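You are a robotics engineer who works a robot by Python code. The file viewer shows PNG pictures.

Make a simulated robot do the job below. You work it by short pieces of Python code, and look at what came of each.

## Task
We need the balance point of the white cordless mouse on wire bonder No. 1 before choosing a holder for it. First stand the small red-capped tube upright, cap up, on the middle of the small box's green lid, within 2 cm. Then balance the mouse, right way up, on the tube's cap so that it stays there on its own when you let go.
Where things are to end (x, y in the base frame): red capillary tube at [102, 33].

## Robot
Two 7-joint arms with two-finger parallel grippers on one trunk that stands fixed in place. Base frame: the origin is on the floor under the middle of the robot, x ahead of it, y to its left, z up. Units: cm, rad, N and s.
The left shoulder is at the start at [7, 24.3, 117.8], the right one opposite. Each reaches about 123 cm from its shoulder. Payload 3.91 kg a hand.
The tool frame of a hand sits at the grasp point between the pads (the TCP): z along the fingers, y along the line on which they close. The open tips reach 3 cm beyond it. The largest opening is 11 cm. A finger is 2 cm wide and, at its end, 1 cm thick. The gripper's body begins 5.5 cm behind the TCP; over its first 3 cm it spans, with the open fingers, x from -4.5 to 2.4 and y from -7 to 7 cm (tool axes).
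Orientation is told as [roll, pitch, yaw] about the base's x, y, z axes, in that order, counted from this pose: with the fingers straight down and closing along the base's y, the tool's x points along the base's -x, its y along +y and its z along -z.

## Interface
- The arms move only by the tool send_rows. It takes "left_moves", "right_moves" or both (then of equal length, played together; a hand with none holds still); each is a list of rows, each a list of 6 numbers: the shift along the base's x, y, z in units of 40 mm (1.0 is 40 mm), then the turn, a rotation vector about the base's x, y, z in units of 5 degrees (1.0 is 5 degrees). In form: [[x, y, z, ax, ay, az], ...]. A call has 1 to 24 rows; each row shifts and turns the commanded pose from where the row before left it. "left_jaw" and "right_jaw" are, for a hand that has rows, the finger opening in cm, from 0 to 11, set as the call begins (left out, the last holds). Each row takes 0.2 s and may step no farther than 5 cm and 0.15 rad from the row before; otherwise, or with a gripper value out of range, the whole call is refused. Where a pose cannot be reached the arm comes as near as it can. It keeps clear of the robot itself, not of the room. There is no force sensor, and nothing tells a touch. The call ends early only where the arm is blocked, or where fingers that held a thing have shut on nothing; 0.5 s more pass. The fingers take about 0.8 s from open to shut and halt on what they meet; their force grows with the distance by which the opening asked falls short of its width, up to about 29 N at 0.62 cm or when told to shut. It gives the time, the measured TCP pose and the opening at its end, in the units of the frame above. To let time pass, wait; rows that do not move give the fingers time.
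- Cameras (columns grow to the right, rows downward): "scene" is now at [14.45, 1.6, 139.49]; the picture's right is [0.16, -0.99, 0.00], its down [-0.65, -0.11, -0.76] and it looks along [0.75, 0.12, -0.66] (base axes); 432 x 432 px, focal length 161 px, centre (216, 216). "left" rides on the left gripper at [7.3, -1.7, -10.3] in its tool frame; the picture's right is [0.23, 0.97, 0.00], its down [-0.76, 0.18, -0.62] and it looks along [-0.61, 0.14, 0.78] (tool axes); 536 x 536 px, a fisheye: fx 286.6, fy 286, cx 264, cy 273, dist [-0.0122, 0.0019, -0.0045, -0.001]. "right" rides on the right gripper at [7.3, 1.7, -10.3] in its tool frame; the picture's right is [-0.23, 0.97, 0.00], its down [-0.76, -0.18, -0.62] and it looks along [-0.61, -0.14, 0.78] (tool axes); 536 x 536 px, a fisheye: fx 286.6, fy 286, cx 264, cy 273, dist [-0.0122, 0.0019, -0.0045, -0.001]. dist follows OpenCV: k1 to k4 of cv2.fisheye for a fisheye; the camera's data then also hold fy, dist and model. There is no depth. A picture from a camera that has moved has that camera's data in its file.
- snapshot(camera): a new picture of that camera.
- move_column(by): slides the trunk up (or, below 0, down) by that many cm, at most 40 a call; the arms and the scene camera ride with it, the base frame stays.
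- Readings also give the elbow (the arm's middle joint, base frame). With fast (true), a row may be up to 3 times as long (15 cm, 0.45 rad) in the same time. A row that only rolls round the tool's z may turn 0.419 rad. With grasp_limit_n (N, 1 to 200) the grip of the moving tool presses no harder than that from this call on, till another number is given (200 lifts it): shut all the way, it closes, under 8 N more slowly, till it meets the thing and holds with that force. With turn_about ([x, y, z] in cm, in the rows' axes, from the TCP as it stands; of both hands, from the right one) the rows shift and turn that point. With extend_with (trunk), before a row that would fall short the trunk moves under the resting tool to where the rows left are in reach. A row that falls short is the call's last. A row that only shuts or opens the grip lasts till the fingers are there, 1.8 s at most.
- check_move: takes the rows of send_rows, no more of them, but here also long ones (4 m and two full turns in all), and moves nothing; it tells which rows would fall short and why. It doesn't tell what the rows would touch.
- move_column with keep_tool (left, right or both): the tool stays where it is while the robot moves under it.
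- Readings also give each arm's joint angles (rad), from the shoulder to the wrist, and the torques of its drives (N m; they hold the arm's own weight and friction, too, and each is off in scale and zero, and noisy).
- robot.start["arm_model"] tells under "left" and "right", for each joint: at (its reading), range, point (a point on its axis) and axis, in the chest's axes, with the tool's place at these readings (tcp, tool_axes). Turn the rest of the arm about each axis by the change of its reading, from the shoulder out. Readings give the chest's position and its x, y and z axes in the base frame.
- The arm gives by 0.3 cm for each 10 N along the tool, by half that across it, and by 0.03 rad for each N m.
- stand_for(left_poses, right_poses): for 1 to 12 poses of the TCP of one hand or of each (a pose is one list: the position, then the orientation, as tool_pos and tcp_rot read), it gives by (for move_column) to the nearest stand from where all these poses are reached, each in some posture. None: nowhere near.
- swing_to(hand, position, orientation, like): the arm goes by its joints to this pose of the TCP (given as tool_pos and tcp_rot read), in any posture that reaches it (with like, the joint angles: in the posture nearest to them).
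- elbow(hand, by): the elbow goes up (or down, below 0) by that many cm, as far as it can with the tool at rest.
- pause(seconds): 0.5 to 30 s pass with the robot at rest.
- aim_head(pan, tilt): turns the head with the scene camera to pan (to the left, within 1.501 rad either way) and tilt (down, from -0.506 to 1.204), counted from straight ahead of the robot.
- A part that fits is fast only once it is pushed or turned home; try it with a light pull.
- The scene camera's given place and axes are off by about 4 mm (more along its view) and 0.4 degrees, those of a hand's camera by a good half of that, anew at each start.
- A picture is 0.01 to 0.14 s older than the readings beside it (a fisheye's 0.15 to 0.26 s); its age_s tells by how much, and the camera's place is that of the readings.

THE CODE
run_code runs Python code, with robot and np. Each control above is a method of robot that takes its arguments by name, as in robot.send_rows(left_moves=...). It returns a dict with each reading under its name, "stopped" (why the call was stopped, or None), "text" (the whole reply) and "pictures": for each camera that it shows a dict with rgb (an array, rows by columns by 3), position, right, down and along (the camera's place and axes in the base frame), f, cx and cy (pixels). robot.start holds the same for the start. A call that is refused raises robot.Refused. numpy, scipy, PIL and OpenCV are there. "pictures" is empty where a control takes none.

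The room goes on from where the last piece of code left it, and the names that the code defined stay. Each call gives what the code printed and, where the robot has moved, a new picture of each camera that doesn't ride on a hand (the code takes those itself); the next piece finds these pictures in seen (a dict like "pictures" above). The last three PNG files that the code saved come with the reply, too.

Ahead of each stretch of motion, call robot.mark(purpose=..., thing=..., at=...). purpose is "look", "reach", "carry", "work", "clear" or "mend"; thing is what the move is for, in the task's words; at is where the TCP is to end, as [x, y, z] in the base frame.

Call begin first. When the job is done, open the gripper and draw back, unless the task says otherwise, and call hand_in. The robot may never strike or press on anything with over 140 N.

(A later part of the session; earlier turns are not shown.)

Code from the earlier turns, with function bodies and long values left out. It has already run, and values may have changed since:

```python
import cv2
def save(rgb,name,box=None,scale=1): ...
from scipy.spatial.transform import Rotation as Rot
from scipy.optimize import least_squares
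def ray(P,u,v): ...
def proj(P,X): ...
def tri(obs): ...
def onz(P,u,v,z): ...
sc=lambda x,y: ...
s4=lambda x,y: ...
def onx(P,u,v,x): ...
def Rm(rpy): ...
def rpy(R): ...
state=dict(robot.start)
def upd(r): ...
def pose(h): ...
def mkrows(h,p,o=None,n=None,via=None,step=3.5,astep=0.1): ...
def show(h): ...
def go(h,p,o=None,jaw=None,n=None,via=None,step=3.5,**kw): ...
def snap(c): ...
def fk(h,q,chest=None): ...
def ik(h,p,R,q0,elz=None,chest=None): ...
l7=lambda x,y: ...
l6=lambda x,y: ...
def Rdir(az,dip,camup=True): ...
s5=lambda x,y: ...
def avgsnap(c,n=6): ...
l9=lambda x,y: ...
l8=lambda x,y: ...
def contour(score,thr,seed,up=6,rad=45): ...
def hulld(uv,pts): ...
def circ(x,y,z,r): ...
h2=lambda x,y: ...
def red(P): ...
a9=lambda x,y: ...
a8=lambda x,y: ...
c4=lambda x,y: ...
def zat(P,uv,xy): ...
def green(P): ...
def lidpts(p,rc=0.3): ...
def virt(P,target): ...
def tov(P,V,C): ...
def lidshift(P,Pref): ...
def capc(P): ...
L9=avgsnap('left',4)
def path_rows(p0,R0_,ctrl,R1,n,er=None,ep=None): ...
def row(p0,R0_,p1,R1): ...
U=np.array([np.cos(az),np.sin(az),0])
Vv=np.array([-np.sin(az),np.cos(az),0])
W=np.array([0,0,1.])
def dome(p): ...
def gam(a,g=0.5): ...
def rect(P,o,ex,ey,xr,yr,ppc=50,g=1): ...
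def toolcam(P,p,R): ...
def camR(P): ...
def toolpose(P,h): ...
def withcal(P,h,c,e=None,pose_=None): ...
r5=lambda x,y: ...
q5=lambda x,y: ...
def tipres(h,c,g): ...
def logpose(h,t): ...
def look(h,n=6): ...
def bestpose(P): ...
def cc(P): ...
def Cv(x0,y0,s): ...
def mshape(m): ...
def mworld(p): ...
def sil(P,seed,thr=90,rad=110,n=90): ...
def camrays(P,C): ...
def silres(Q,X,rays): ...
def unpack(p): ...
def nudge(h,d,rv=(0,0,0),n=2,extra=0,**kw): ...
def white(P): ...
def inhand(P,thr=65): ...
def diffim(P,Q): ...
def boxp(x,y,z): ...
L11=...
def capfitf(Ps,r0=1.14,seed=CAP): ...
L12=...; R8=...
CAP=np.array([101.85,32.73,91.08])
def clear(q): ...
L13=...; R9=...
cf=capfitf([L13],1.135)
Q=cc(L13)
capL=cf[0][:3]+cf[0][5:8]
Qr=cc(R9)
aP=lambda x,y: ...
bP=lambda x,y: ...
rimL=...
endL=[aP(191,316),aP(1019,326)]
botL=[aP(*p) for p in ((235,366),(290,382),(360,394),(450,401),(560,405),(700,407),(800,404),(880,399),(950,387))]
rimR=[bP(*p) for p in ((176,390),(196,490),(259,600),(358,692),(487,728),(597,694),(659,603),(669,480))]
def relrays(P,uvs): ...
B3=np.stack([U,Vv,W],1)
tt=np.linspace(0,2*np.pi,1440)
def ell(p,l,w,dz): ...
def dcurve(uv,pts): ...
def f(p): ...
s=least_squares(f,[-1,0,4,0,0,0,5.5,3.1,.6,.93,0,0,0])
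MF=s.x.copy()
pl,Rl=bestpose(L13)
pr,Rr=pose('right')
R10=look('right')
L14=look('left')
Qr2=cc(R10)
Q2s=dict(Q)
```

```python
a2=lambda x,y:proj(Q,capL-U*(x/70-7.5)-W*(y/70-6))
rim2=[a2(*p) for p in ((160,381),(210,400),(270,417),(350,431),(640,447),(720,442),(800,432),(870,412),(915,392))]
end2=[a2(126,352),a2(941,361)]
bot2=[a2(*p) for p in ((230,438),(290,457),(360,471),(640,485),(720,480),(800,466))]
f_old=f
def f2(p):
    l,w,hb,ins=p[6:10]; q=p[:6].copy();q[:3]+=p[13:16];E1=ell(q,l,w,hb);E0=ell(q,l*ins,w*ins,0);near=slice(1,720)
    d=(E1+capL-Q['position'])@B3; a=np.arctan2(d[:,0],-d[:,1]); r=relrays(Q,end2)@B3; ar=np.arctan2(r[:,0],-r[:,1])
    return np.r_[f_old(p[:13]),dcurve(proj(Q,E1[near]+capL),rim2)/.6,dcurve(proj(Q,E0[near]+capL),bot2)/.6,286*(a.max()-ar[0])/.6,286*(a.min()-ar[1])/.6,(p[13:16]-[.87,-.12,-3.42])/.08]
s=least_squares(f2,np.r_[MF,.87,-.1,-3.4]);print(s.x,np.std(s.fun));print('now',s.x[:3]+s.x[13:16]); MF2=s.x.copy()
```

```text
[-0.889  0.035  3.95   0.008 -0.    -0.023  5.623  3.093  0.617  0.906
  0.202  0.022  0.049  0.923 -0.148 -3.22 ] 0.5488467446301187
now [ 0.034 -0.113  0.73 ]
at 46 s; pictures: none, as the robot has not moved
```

```python
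def side(P,g=.7):
    q=dict(Q);q['rgb']=P['rgb']; return rect(q,capL,-U,-W,(-7.5,7.5),(-6,8),70,g)
def shift(A_,B_,box,rad=70):
    x0,y0,x1,y1=box; g=lambda a:cv2.Laplacian(cv2.GaussianBlur(a.astype(np.float32).mean(2),(0,0),3),cv2.CV_32F)
    a=g(A_);b=np.pad(g(B_),rad,mode='edge'); Mt=cv2.matchTemplate(b[y0:y1+2*rad,x0:x1+2*rad],a[y0:y1,x0:x1],cv2.TM_CCOEFF_NORMED)
    _,v,_,l=cv2.minMaxLoc(Mt); return np.round(-(np.array(l)-rad)/70,3),round(v,2)
BOX={'nose':(120,230,260,410),'tail':(830,190,935,340),'finger':(355,300,520,470),'tube':(430,620,620,920),'lid':(850,830,990,950)}
def track(P0,P1):
    A_,B_=side(P0),side(P1)
    for k,b in BOX.items(): print(k,shift(A_,B_,b))
r=upd(robot.send_rows(right_moves=[np.r_[(0.05*Vv-.25*W)/4,0,0,0].tolist(),[0,0,-.045,0,0,0],[0,0,-.03,0,0,0],[0,0,-.018,0,0,0]])); show('right')
L15=look('left');R11=look('right'); track(L14,L15); save(side(L15),'a.png'); save(diffim(R10,R11),'d.png',(120,60,400,320),4)
```

```text
right pos [101.71, 32.64, 94.1] rot [0.0, -0.602, 0.5] open 6.19 elbow [56.45, -8.93, 113.73] tq [59.51, 4.83, 10.27, -15.48, 0.04, -0.59, -0.45] q [1.93, -0.223, -2.051, 0.757, -1.185, 0.908, -2.679] stop None t 47.5 chest [1.13, 0.46, 96.72]
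nose (array([ 0.2  , -0.743]), 0.59)
tail (array([ 0.114, -0.729]), 0.83)
finger (array([ 0.186, -1.   ]), 0.64)
tube (array([0., 0.]), 0.91)
lid (array([0., 0.]), 0.99)
at 47 s; pictures: scene, a.png, d.png
```

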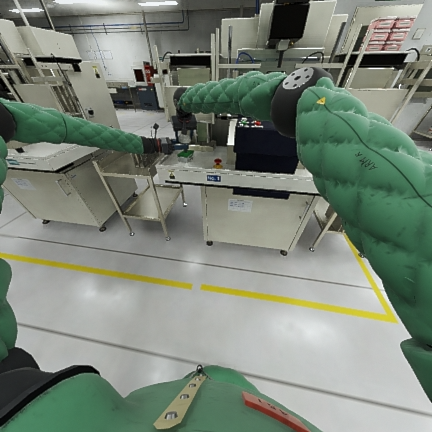

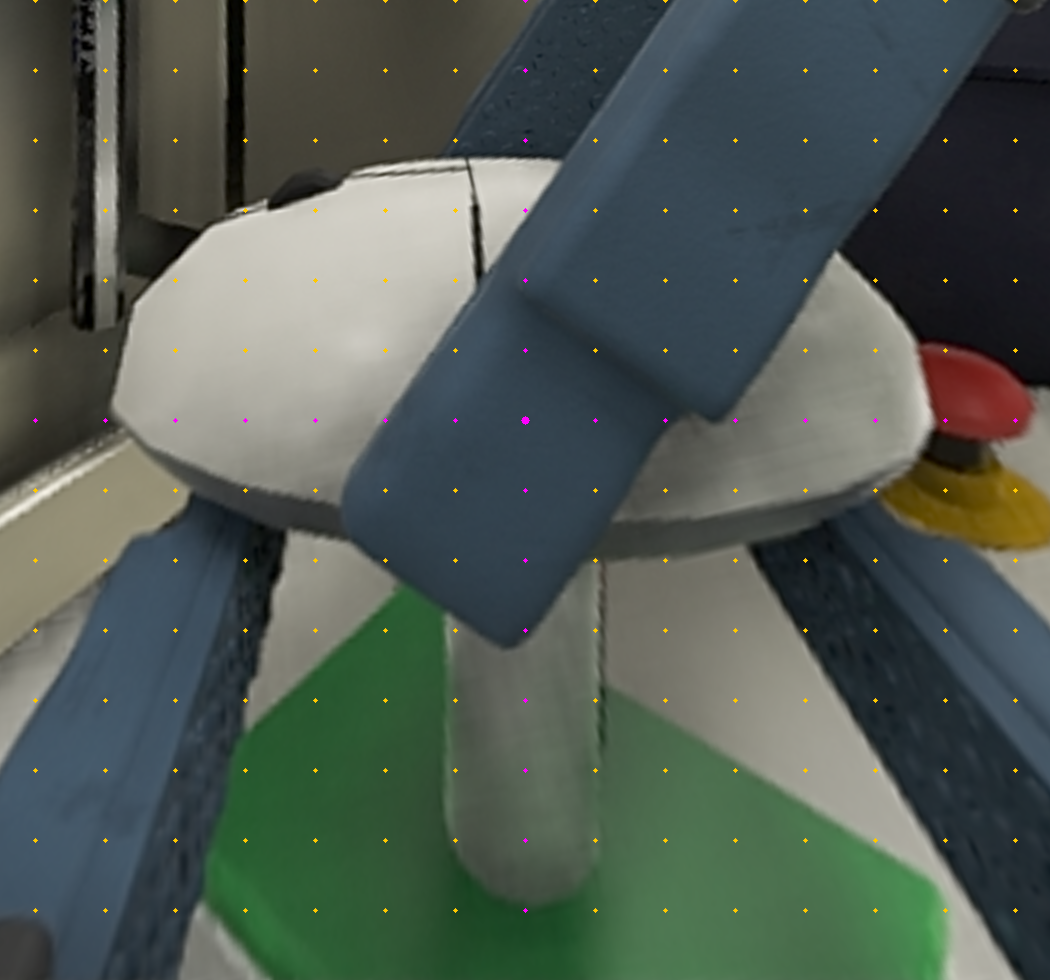

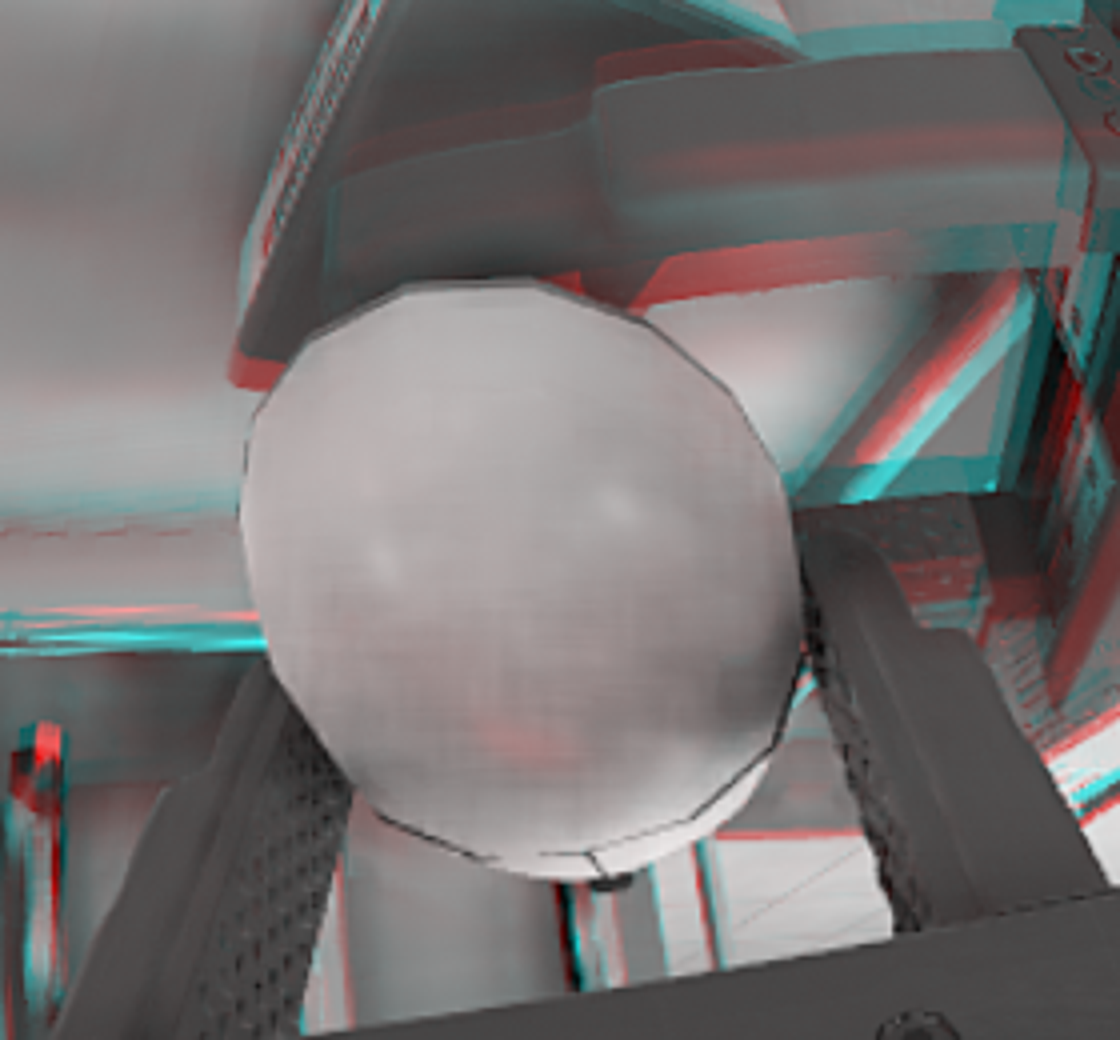

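```python
nudge('right',-0.15*W)
L16=look('left');R12=look('right'); track(L15,L16); save(side(L16),'a.png'); save(diffim(R11,R12),'d.png',(120,60,400,320),4)
```

```text
right pos [101.7, 32.63, 94.09] rot [0.0, -0.602, 0.5] open 6.19 elbow [56.45, -8.93, 113.73] tq [57.89, 4.62, 9.45, -15.87, 0.21, -0.26, -0.48] q [1.93, -0.223, -2.051, 0.759, -1.187, 0.906, -2.677] stop None t 47.9 chest [1.11, 0.45, 96.73]
nose (array([-0.014, -0.029]), 0.98)
tail (array([ 0.   , -0.014]), 0.98)
finger (array([-0.014,  0.   ]), 0.95)
tube (array([0., 0.]), 0.97)
lid (array([0., 0.]), 0.99)
at 48 s; pictures: scene, a.png, d.png
```

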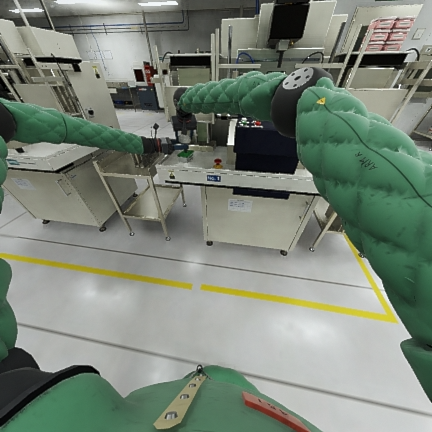

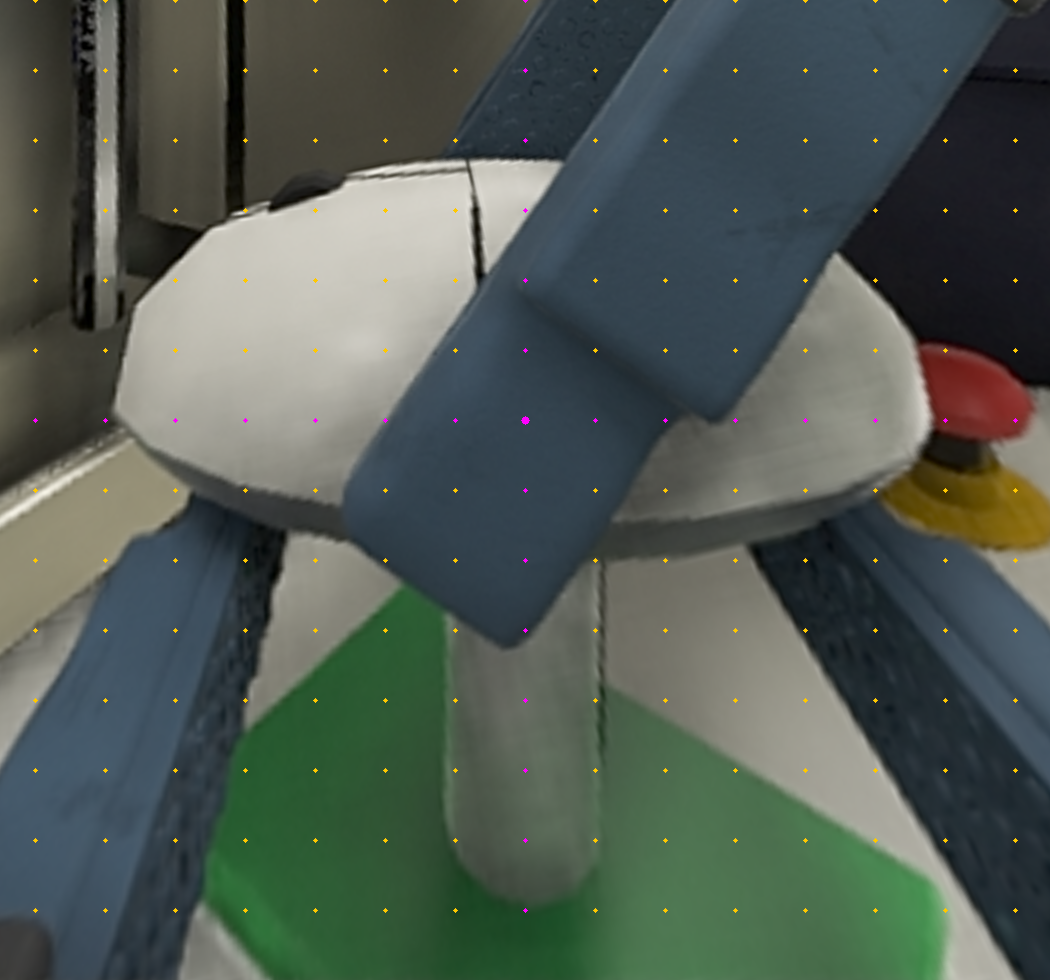

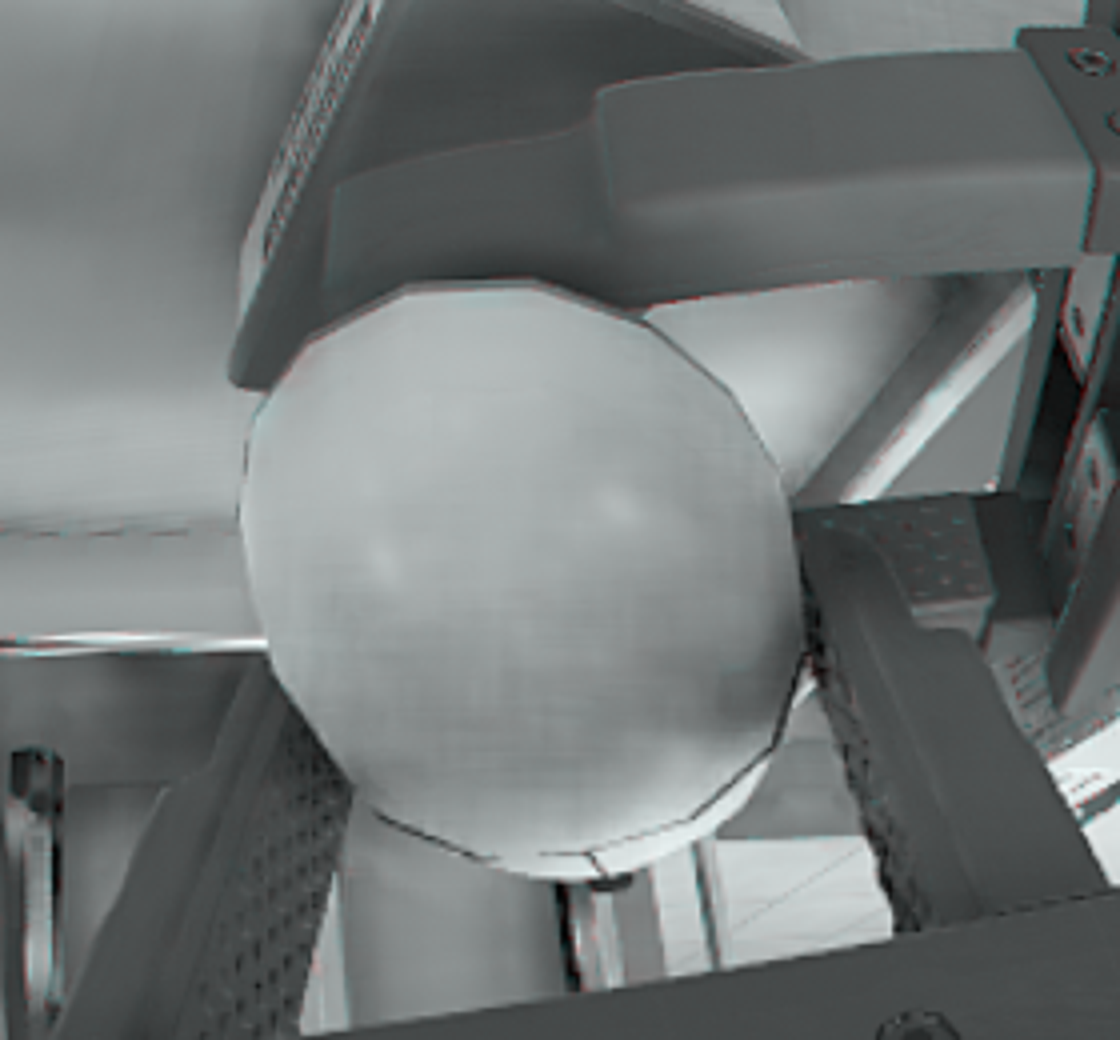

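```python
robot.mark(purpose='clear',thing='white cordless mouse',at=[96,29.5,104])
nudge('right',0.08*W,n=1,extra=4,jaw=6.9)
L17=look('left');R13=look('right'); track(L16,L17); save(side(L17),'a.png'); save(diffim(R12,R13),'d.png',(120,60,400,320),4); save(gam(R13['rgb'],.7),'r.png',(120,60,400,320),4)
```

```text
right pos [101.69, 32.54, 94.22] rot [0.001, -0.602, 0.501] open 6.9 elbow [56.47, -9.31, 113.68] tq [60.7, 5.39, 9.45, -15.96, 0.21, -0.27, -0.48] q [1.934, -0.22, -2.051, 0.766, -1.187, 0.906, -2.676] stop None t 50.0 chest [1.14, 0.46, 96.72]
nose (array([0.   , 0.014]), 0.98)
tail (array([-0.014,  0.014]), 0.66)
finger (array([-0.029, -0.6  ]), 0.68)
tube (array([0., 0.]), 0.8)
lid (array([0., 0.]), 0.99)
at 50 s; pictures: scene, a.png, d.png, r.png
```

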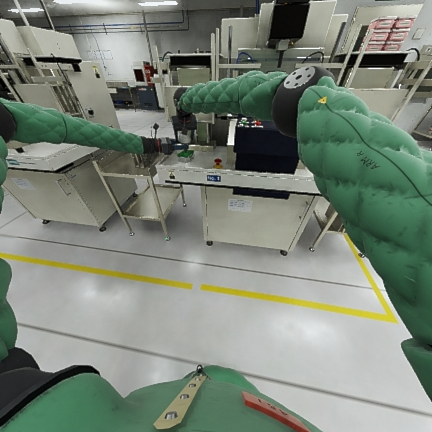

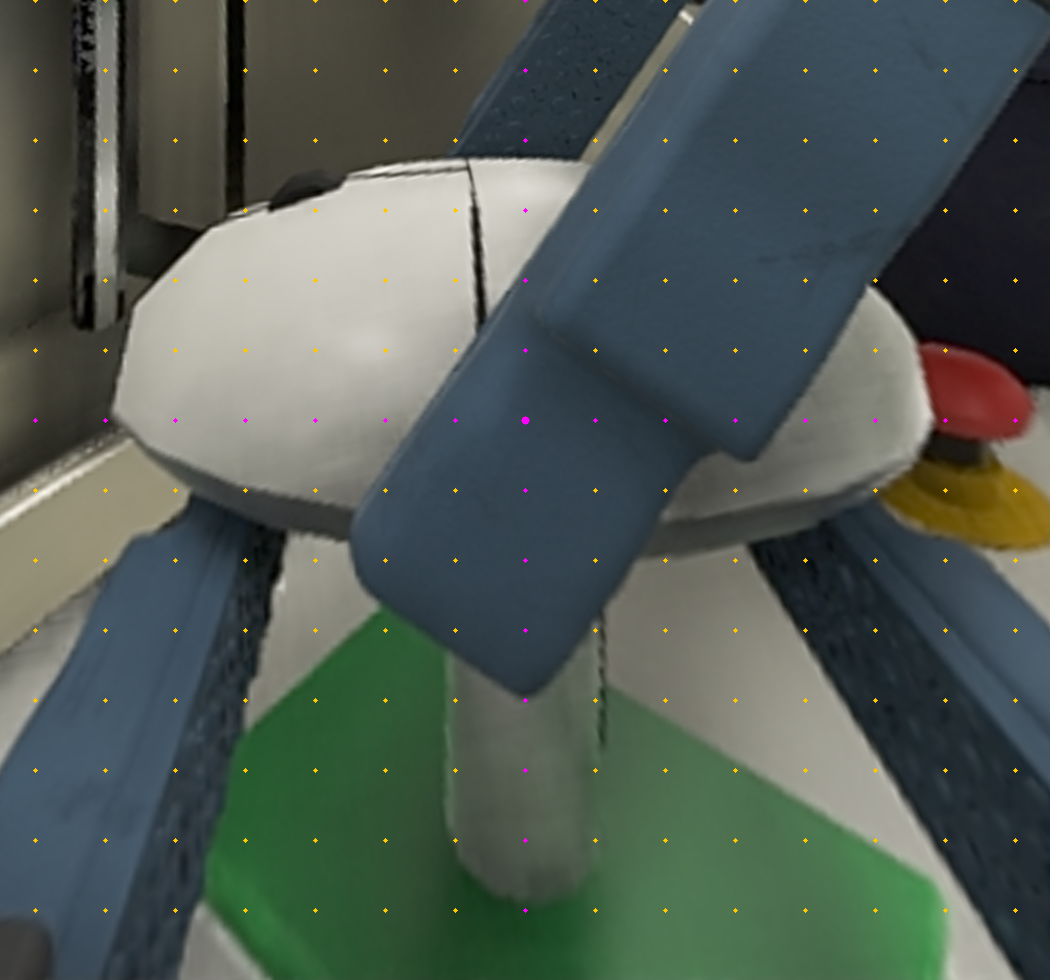

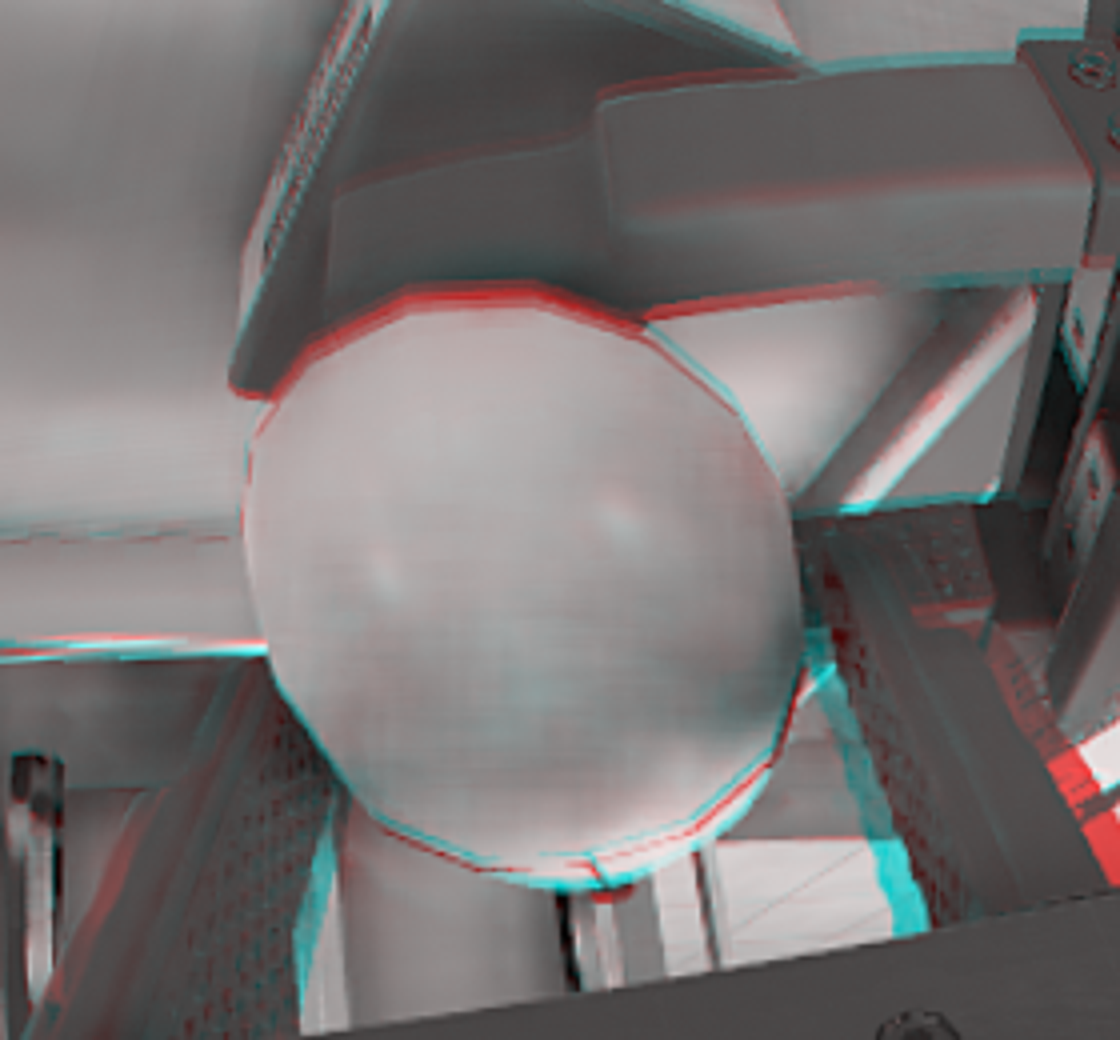

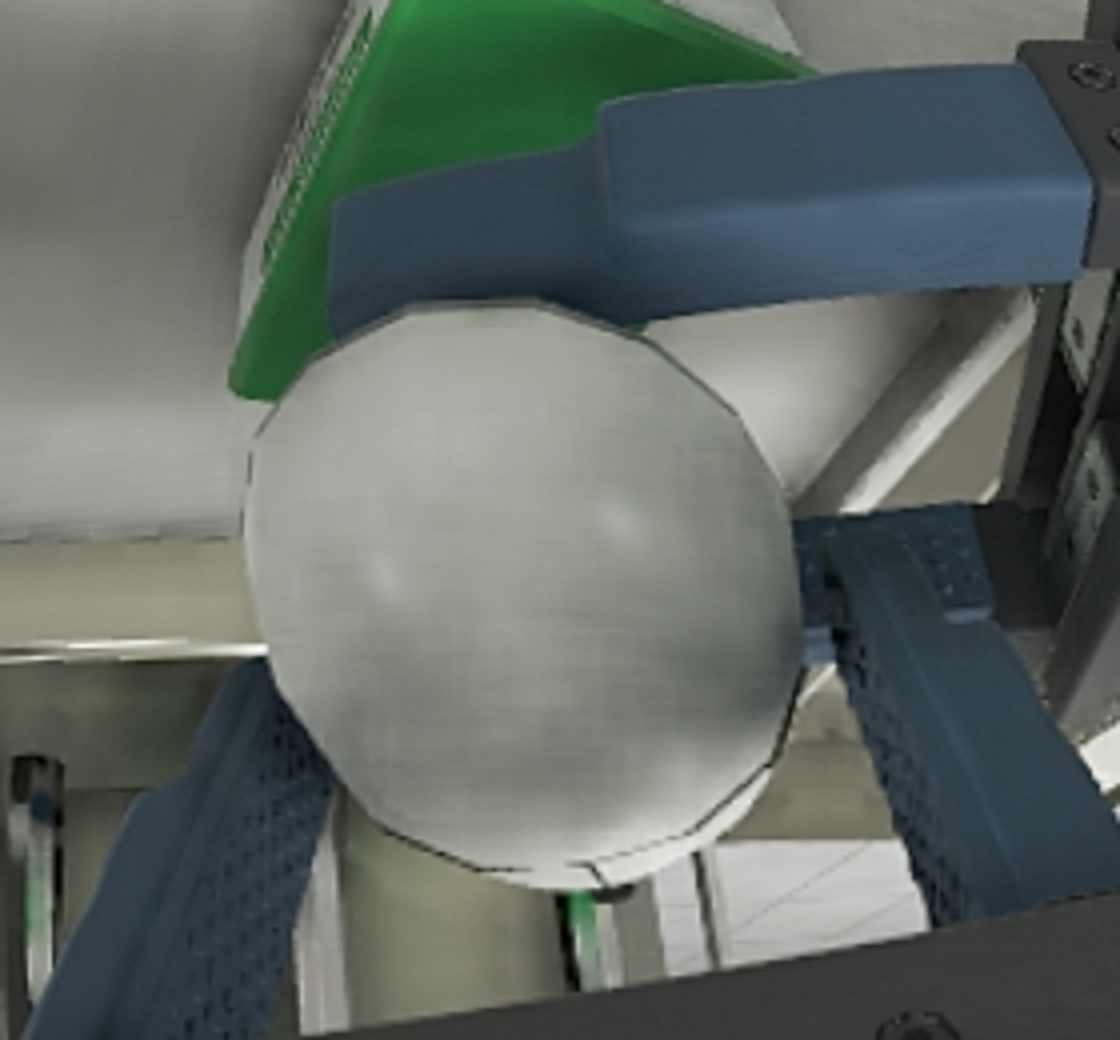

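```python
pr,Rr=pose('right'); pl,Rl=pose('left')
tq=np.linspace(0,1,13); es_=0.5-0.5*np.cos(np.pi*tq)
l1=path_rows(pl,Rl,[pl+1.5*Vv-0.9*W,pl+8*Vv-0.3*W,pl+14*Vv+0.5*W],Rl,12,ep=es_)
r1=path_rows(pr,Rr,[pr-1.5*U+6*W,pr-9*U+11*W],Rr,12,ep=es_)
tx=robot.check_move(left_moves=l1,right_moves=r1)['text'];print(tx)
qr=np.array(state['right_joint angles']); cl=[clear(ik('right',P_,Rr,qr)[0])[0] for P_ in (pr+4*np.cumsum(np.array(r1)[:,:3],0))[2::3]];print(cl)
if 'every row' in tx and min(cl)>9:
    robot.mark(purpose='clear',thing='white cordless mouse',at=[float(v) for v in (pr-9*U+11*W).round(1)])
    r=upd(robot.send_rows(left_moves=l1,right_moves=r1,right_jaw=9,grasp_limit_n=200)); show('left');show('right')
    L18=look('left');R14=look('right'); save(L18['rgb'],'l.png',(130,100,400,330),4); save(R14['rgb'],'r.png',scale=2)
    S5=avgsnap('scene',6); save(S5['rgb'],'s.png',(155,115,235,180),12)
```

```text
every row is in reach
[np.float64(11.2), np.float64(14.7), np.float64(18.1), np.float64(19.4)]
left pos [94.38, 46.83, 90.16] rot [-0.018, 1.507, 2.054] open 6.97 elbow [38.37, 65.86, 111.97] tq [41.28, 17.13, 11.53, -6.48, 0.88, 0.64, 0.36] q [-1.026, 2.229, 0.553, 1.328, 0.73, 0.974, -2.072] stop None t 52.8 chest [1.03, 0.57, 96.78]
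right pos [93.71, 28.22, 105.26] rot [0.001, -0.602, 0.499] open 8.99 elbow [52.9, -17.47, 124.89] tq [55.39, 5.91, 11.32, -16.9, 0.06, -0.37, -0.5] q [2.152, -0.066, -2.035, 1.096, -1.161, 0.927, -2.536] stop None t 52.8 chest [1.03, 0.57, 96.78]
at 53 s; pictures: scene, l.png, r.png, s.png
```

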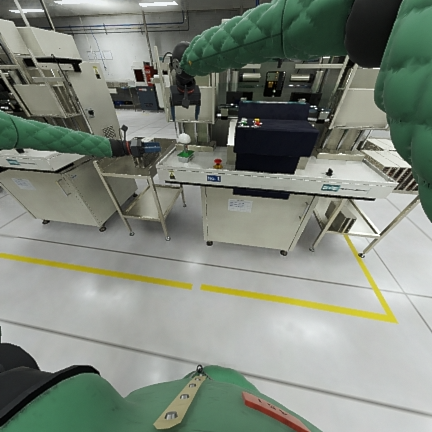

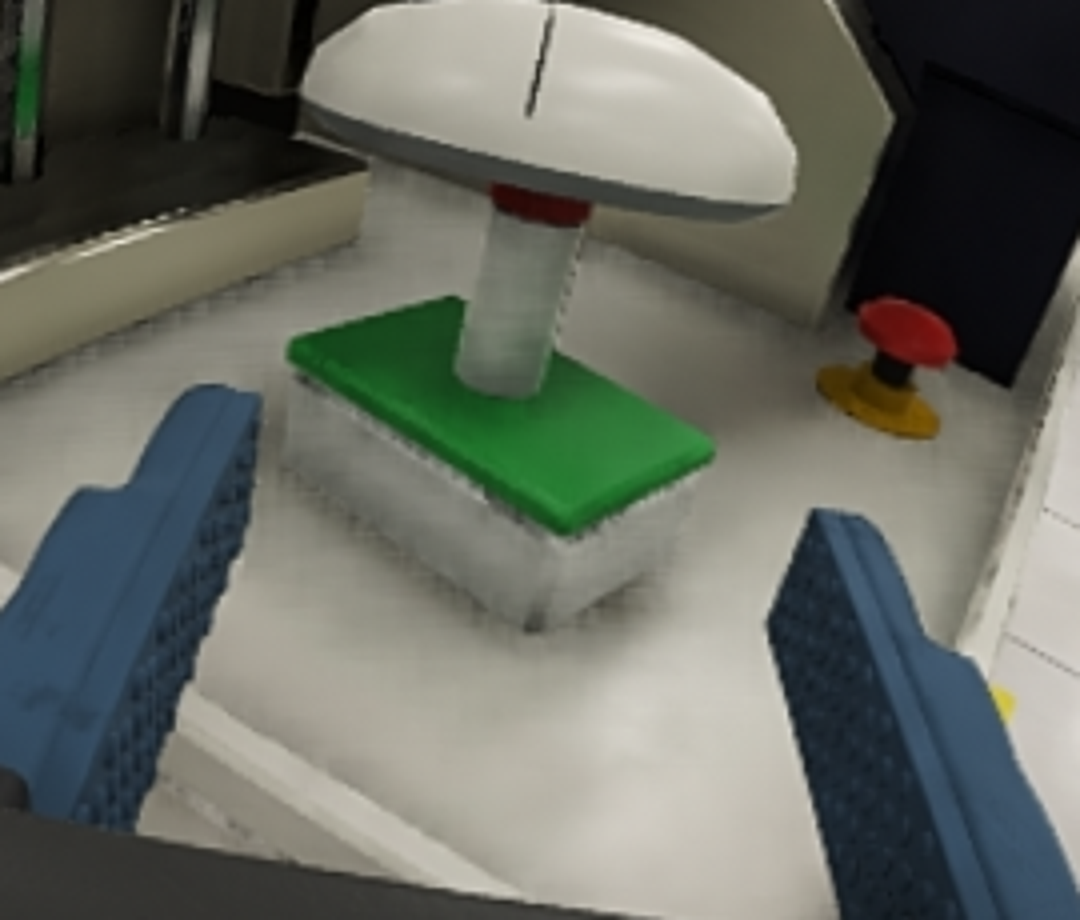

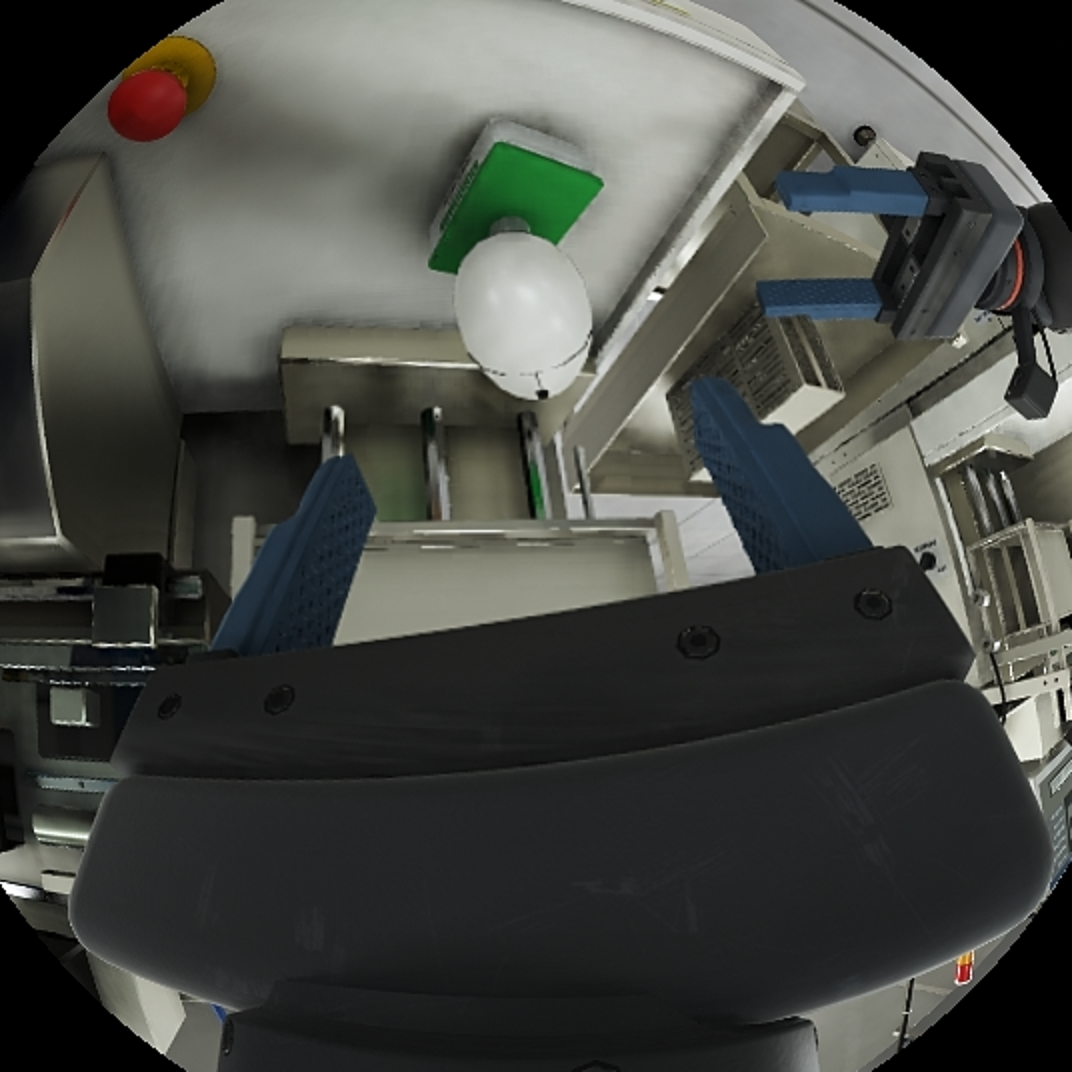

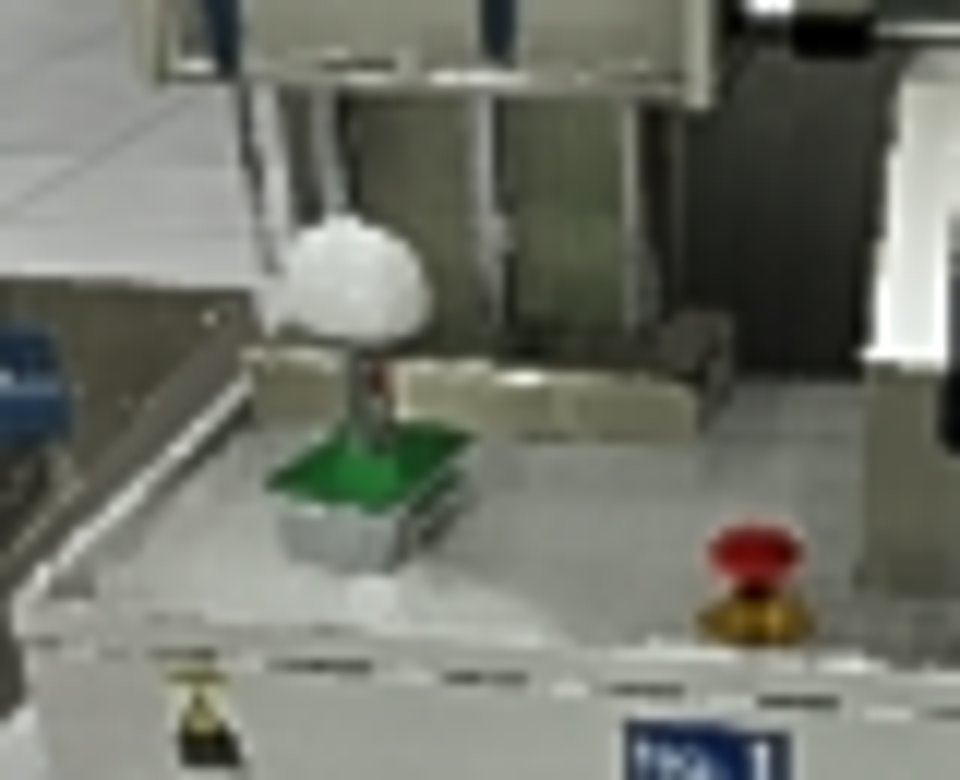

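```python
r=upd(robot.pause(seconds=4))
L19=look('left'); save(diffim(L18,L19),'d.png',(170,80,360,280),5)
Qf=cc(L19); F=Cv(130,100,4)
cs=np.array([onz(Qf,*F(*c),85.55) for c in ((287,343),(455,294),(716,444),(566,517))]); print(cs,cs.mean(0))
tb=onz(Qf,*F(498,399),85.55); d=tb-Qf['position'];d[2]=0; tb=tb+1.1*d/np.linalg.norm(d); print('tube',tb,'off middle',np.linalg.norm(tb-cs.mean(0)))
```

```text
[[106.123  35.653  85.55 ]
 [105.179  29.586  85.55 ]
 [ 96.511  31.363  85.55 ]
 [ 97.606  37.182  85.55 ]] [101.355  33.446  85.55 ]
tube [101.598  32.989  85.55 ] off middle 0.5179476410474402
at 57 s; pictures: scene, d.png
```

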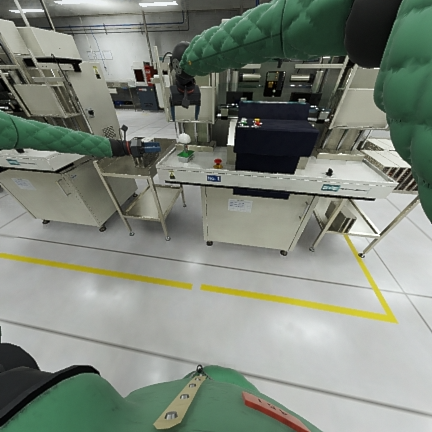

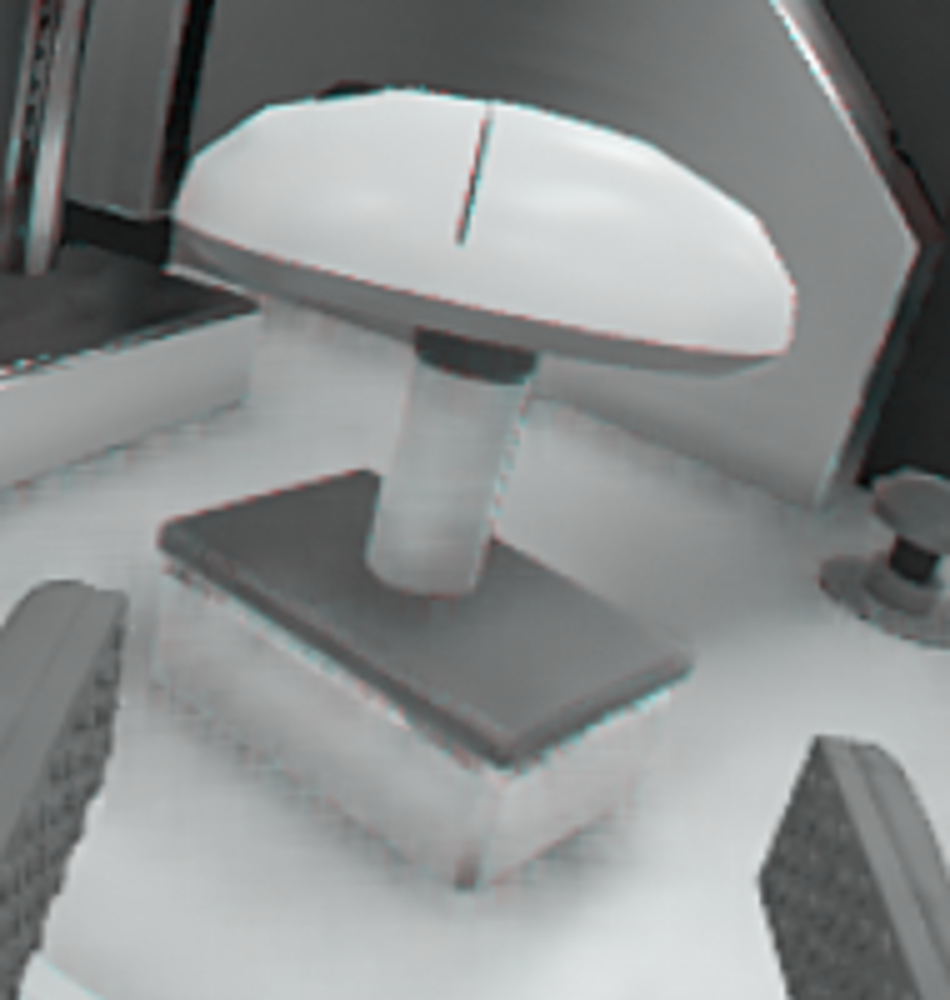

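Request:
hand_in()

```text
Handed in.
```

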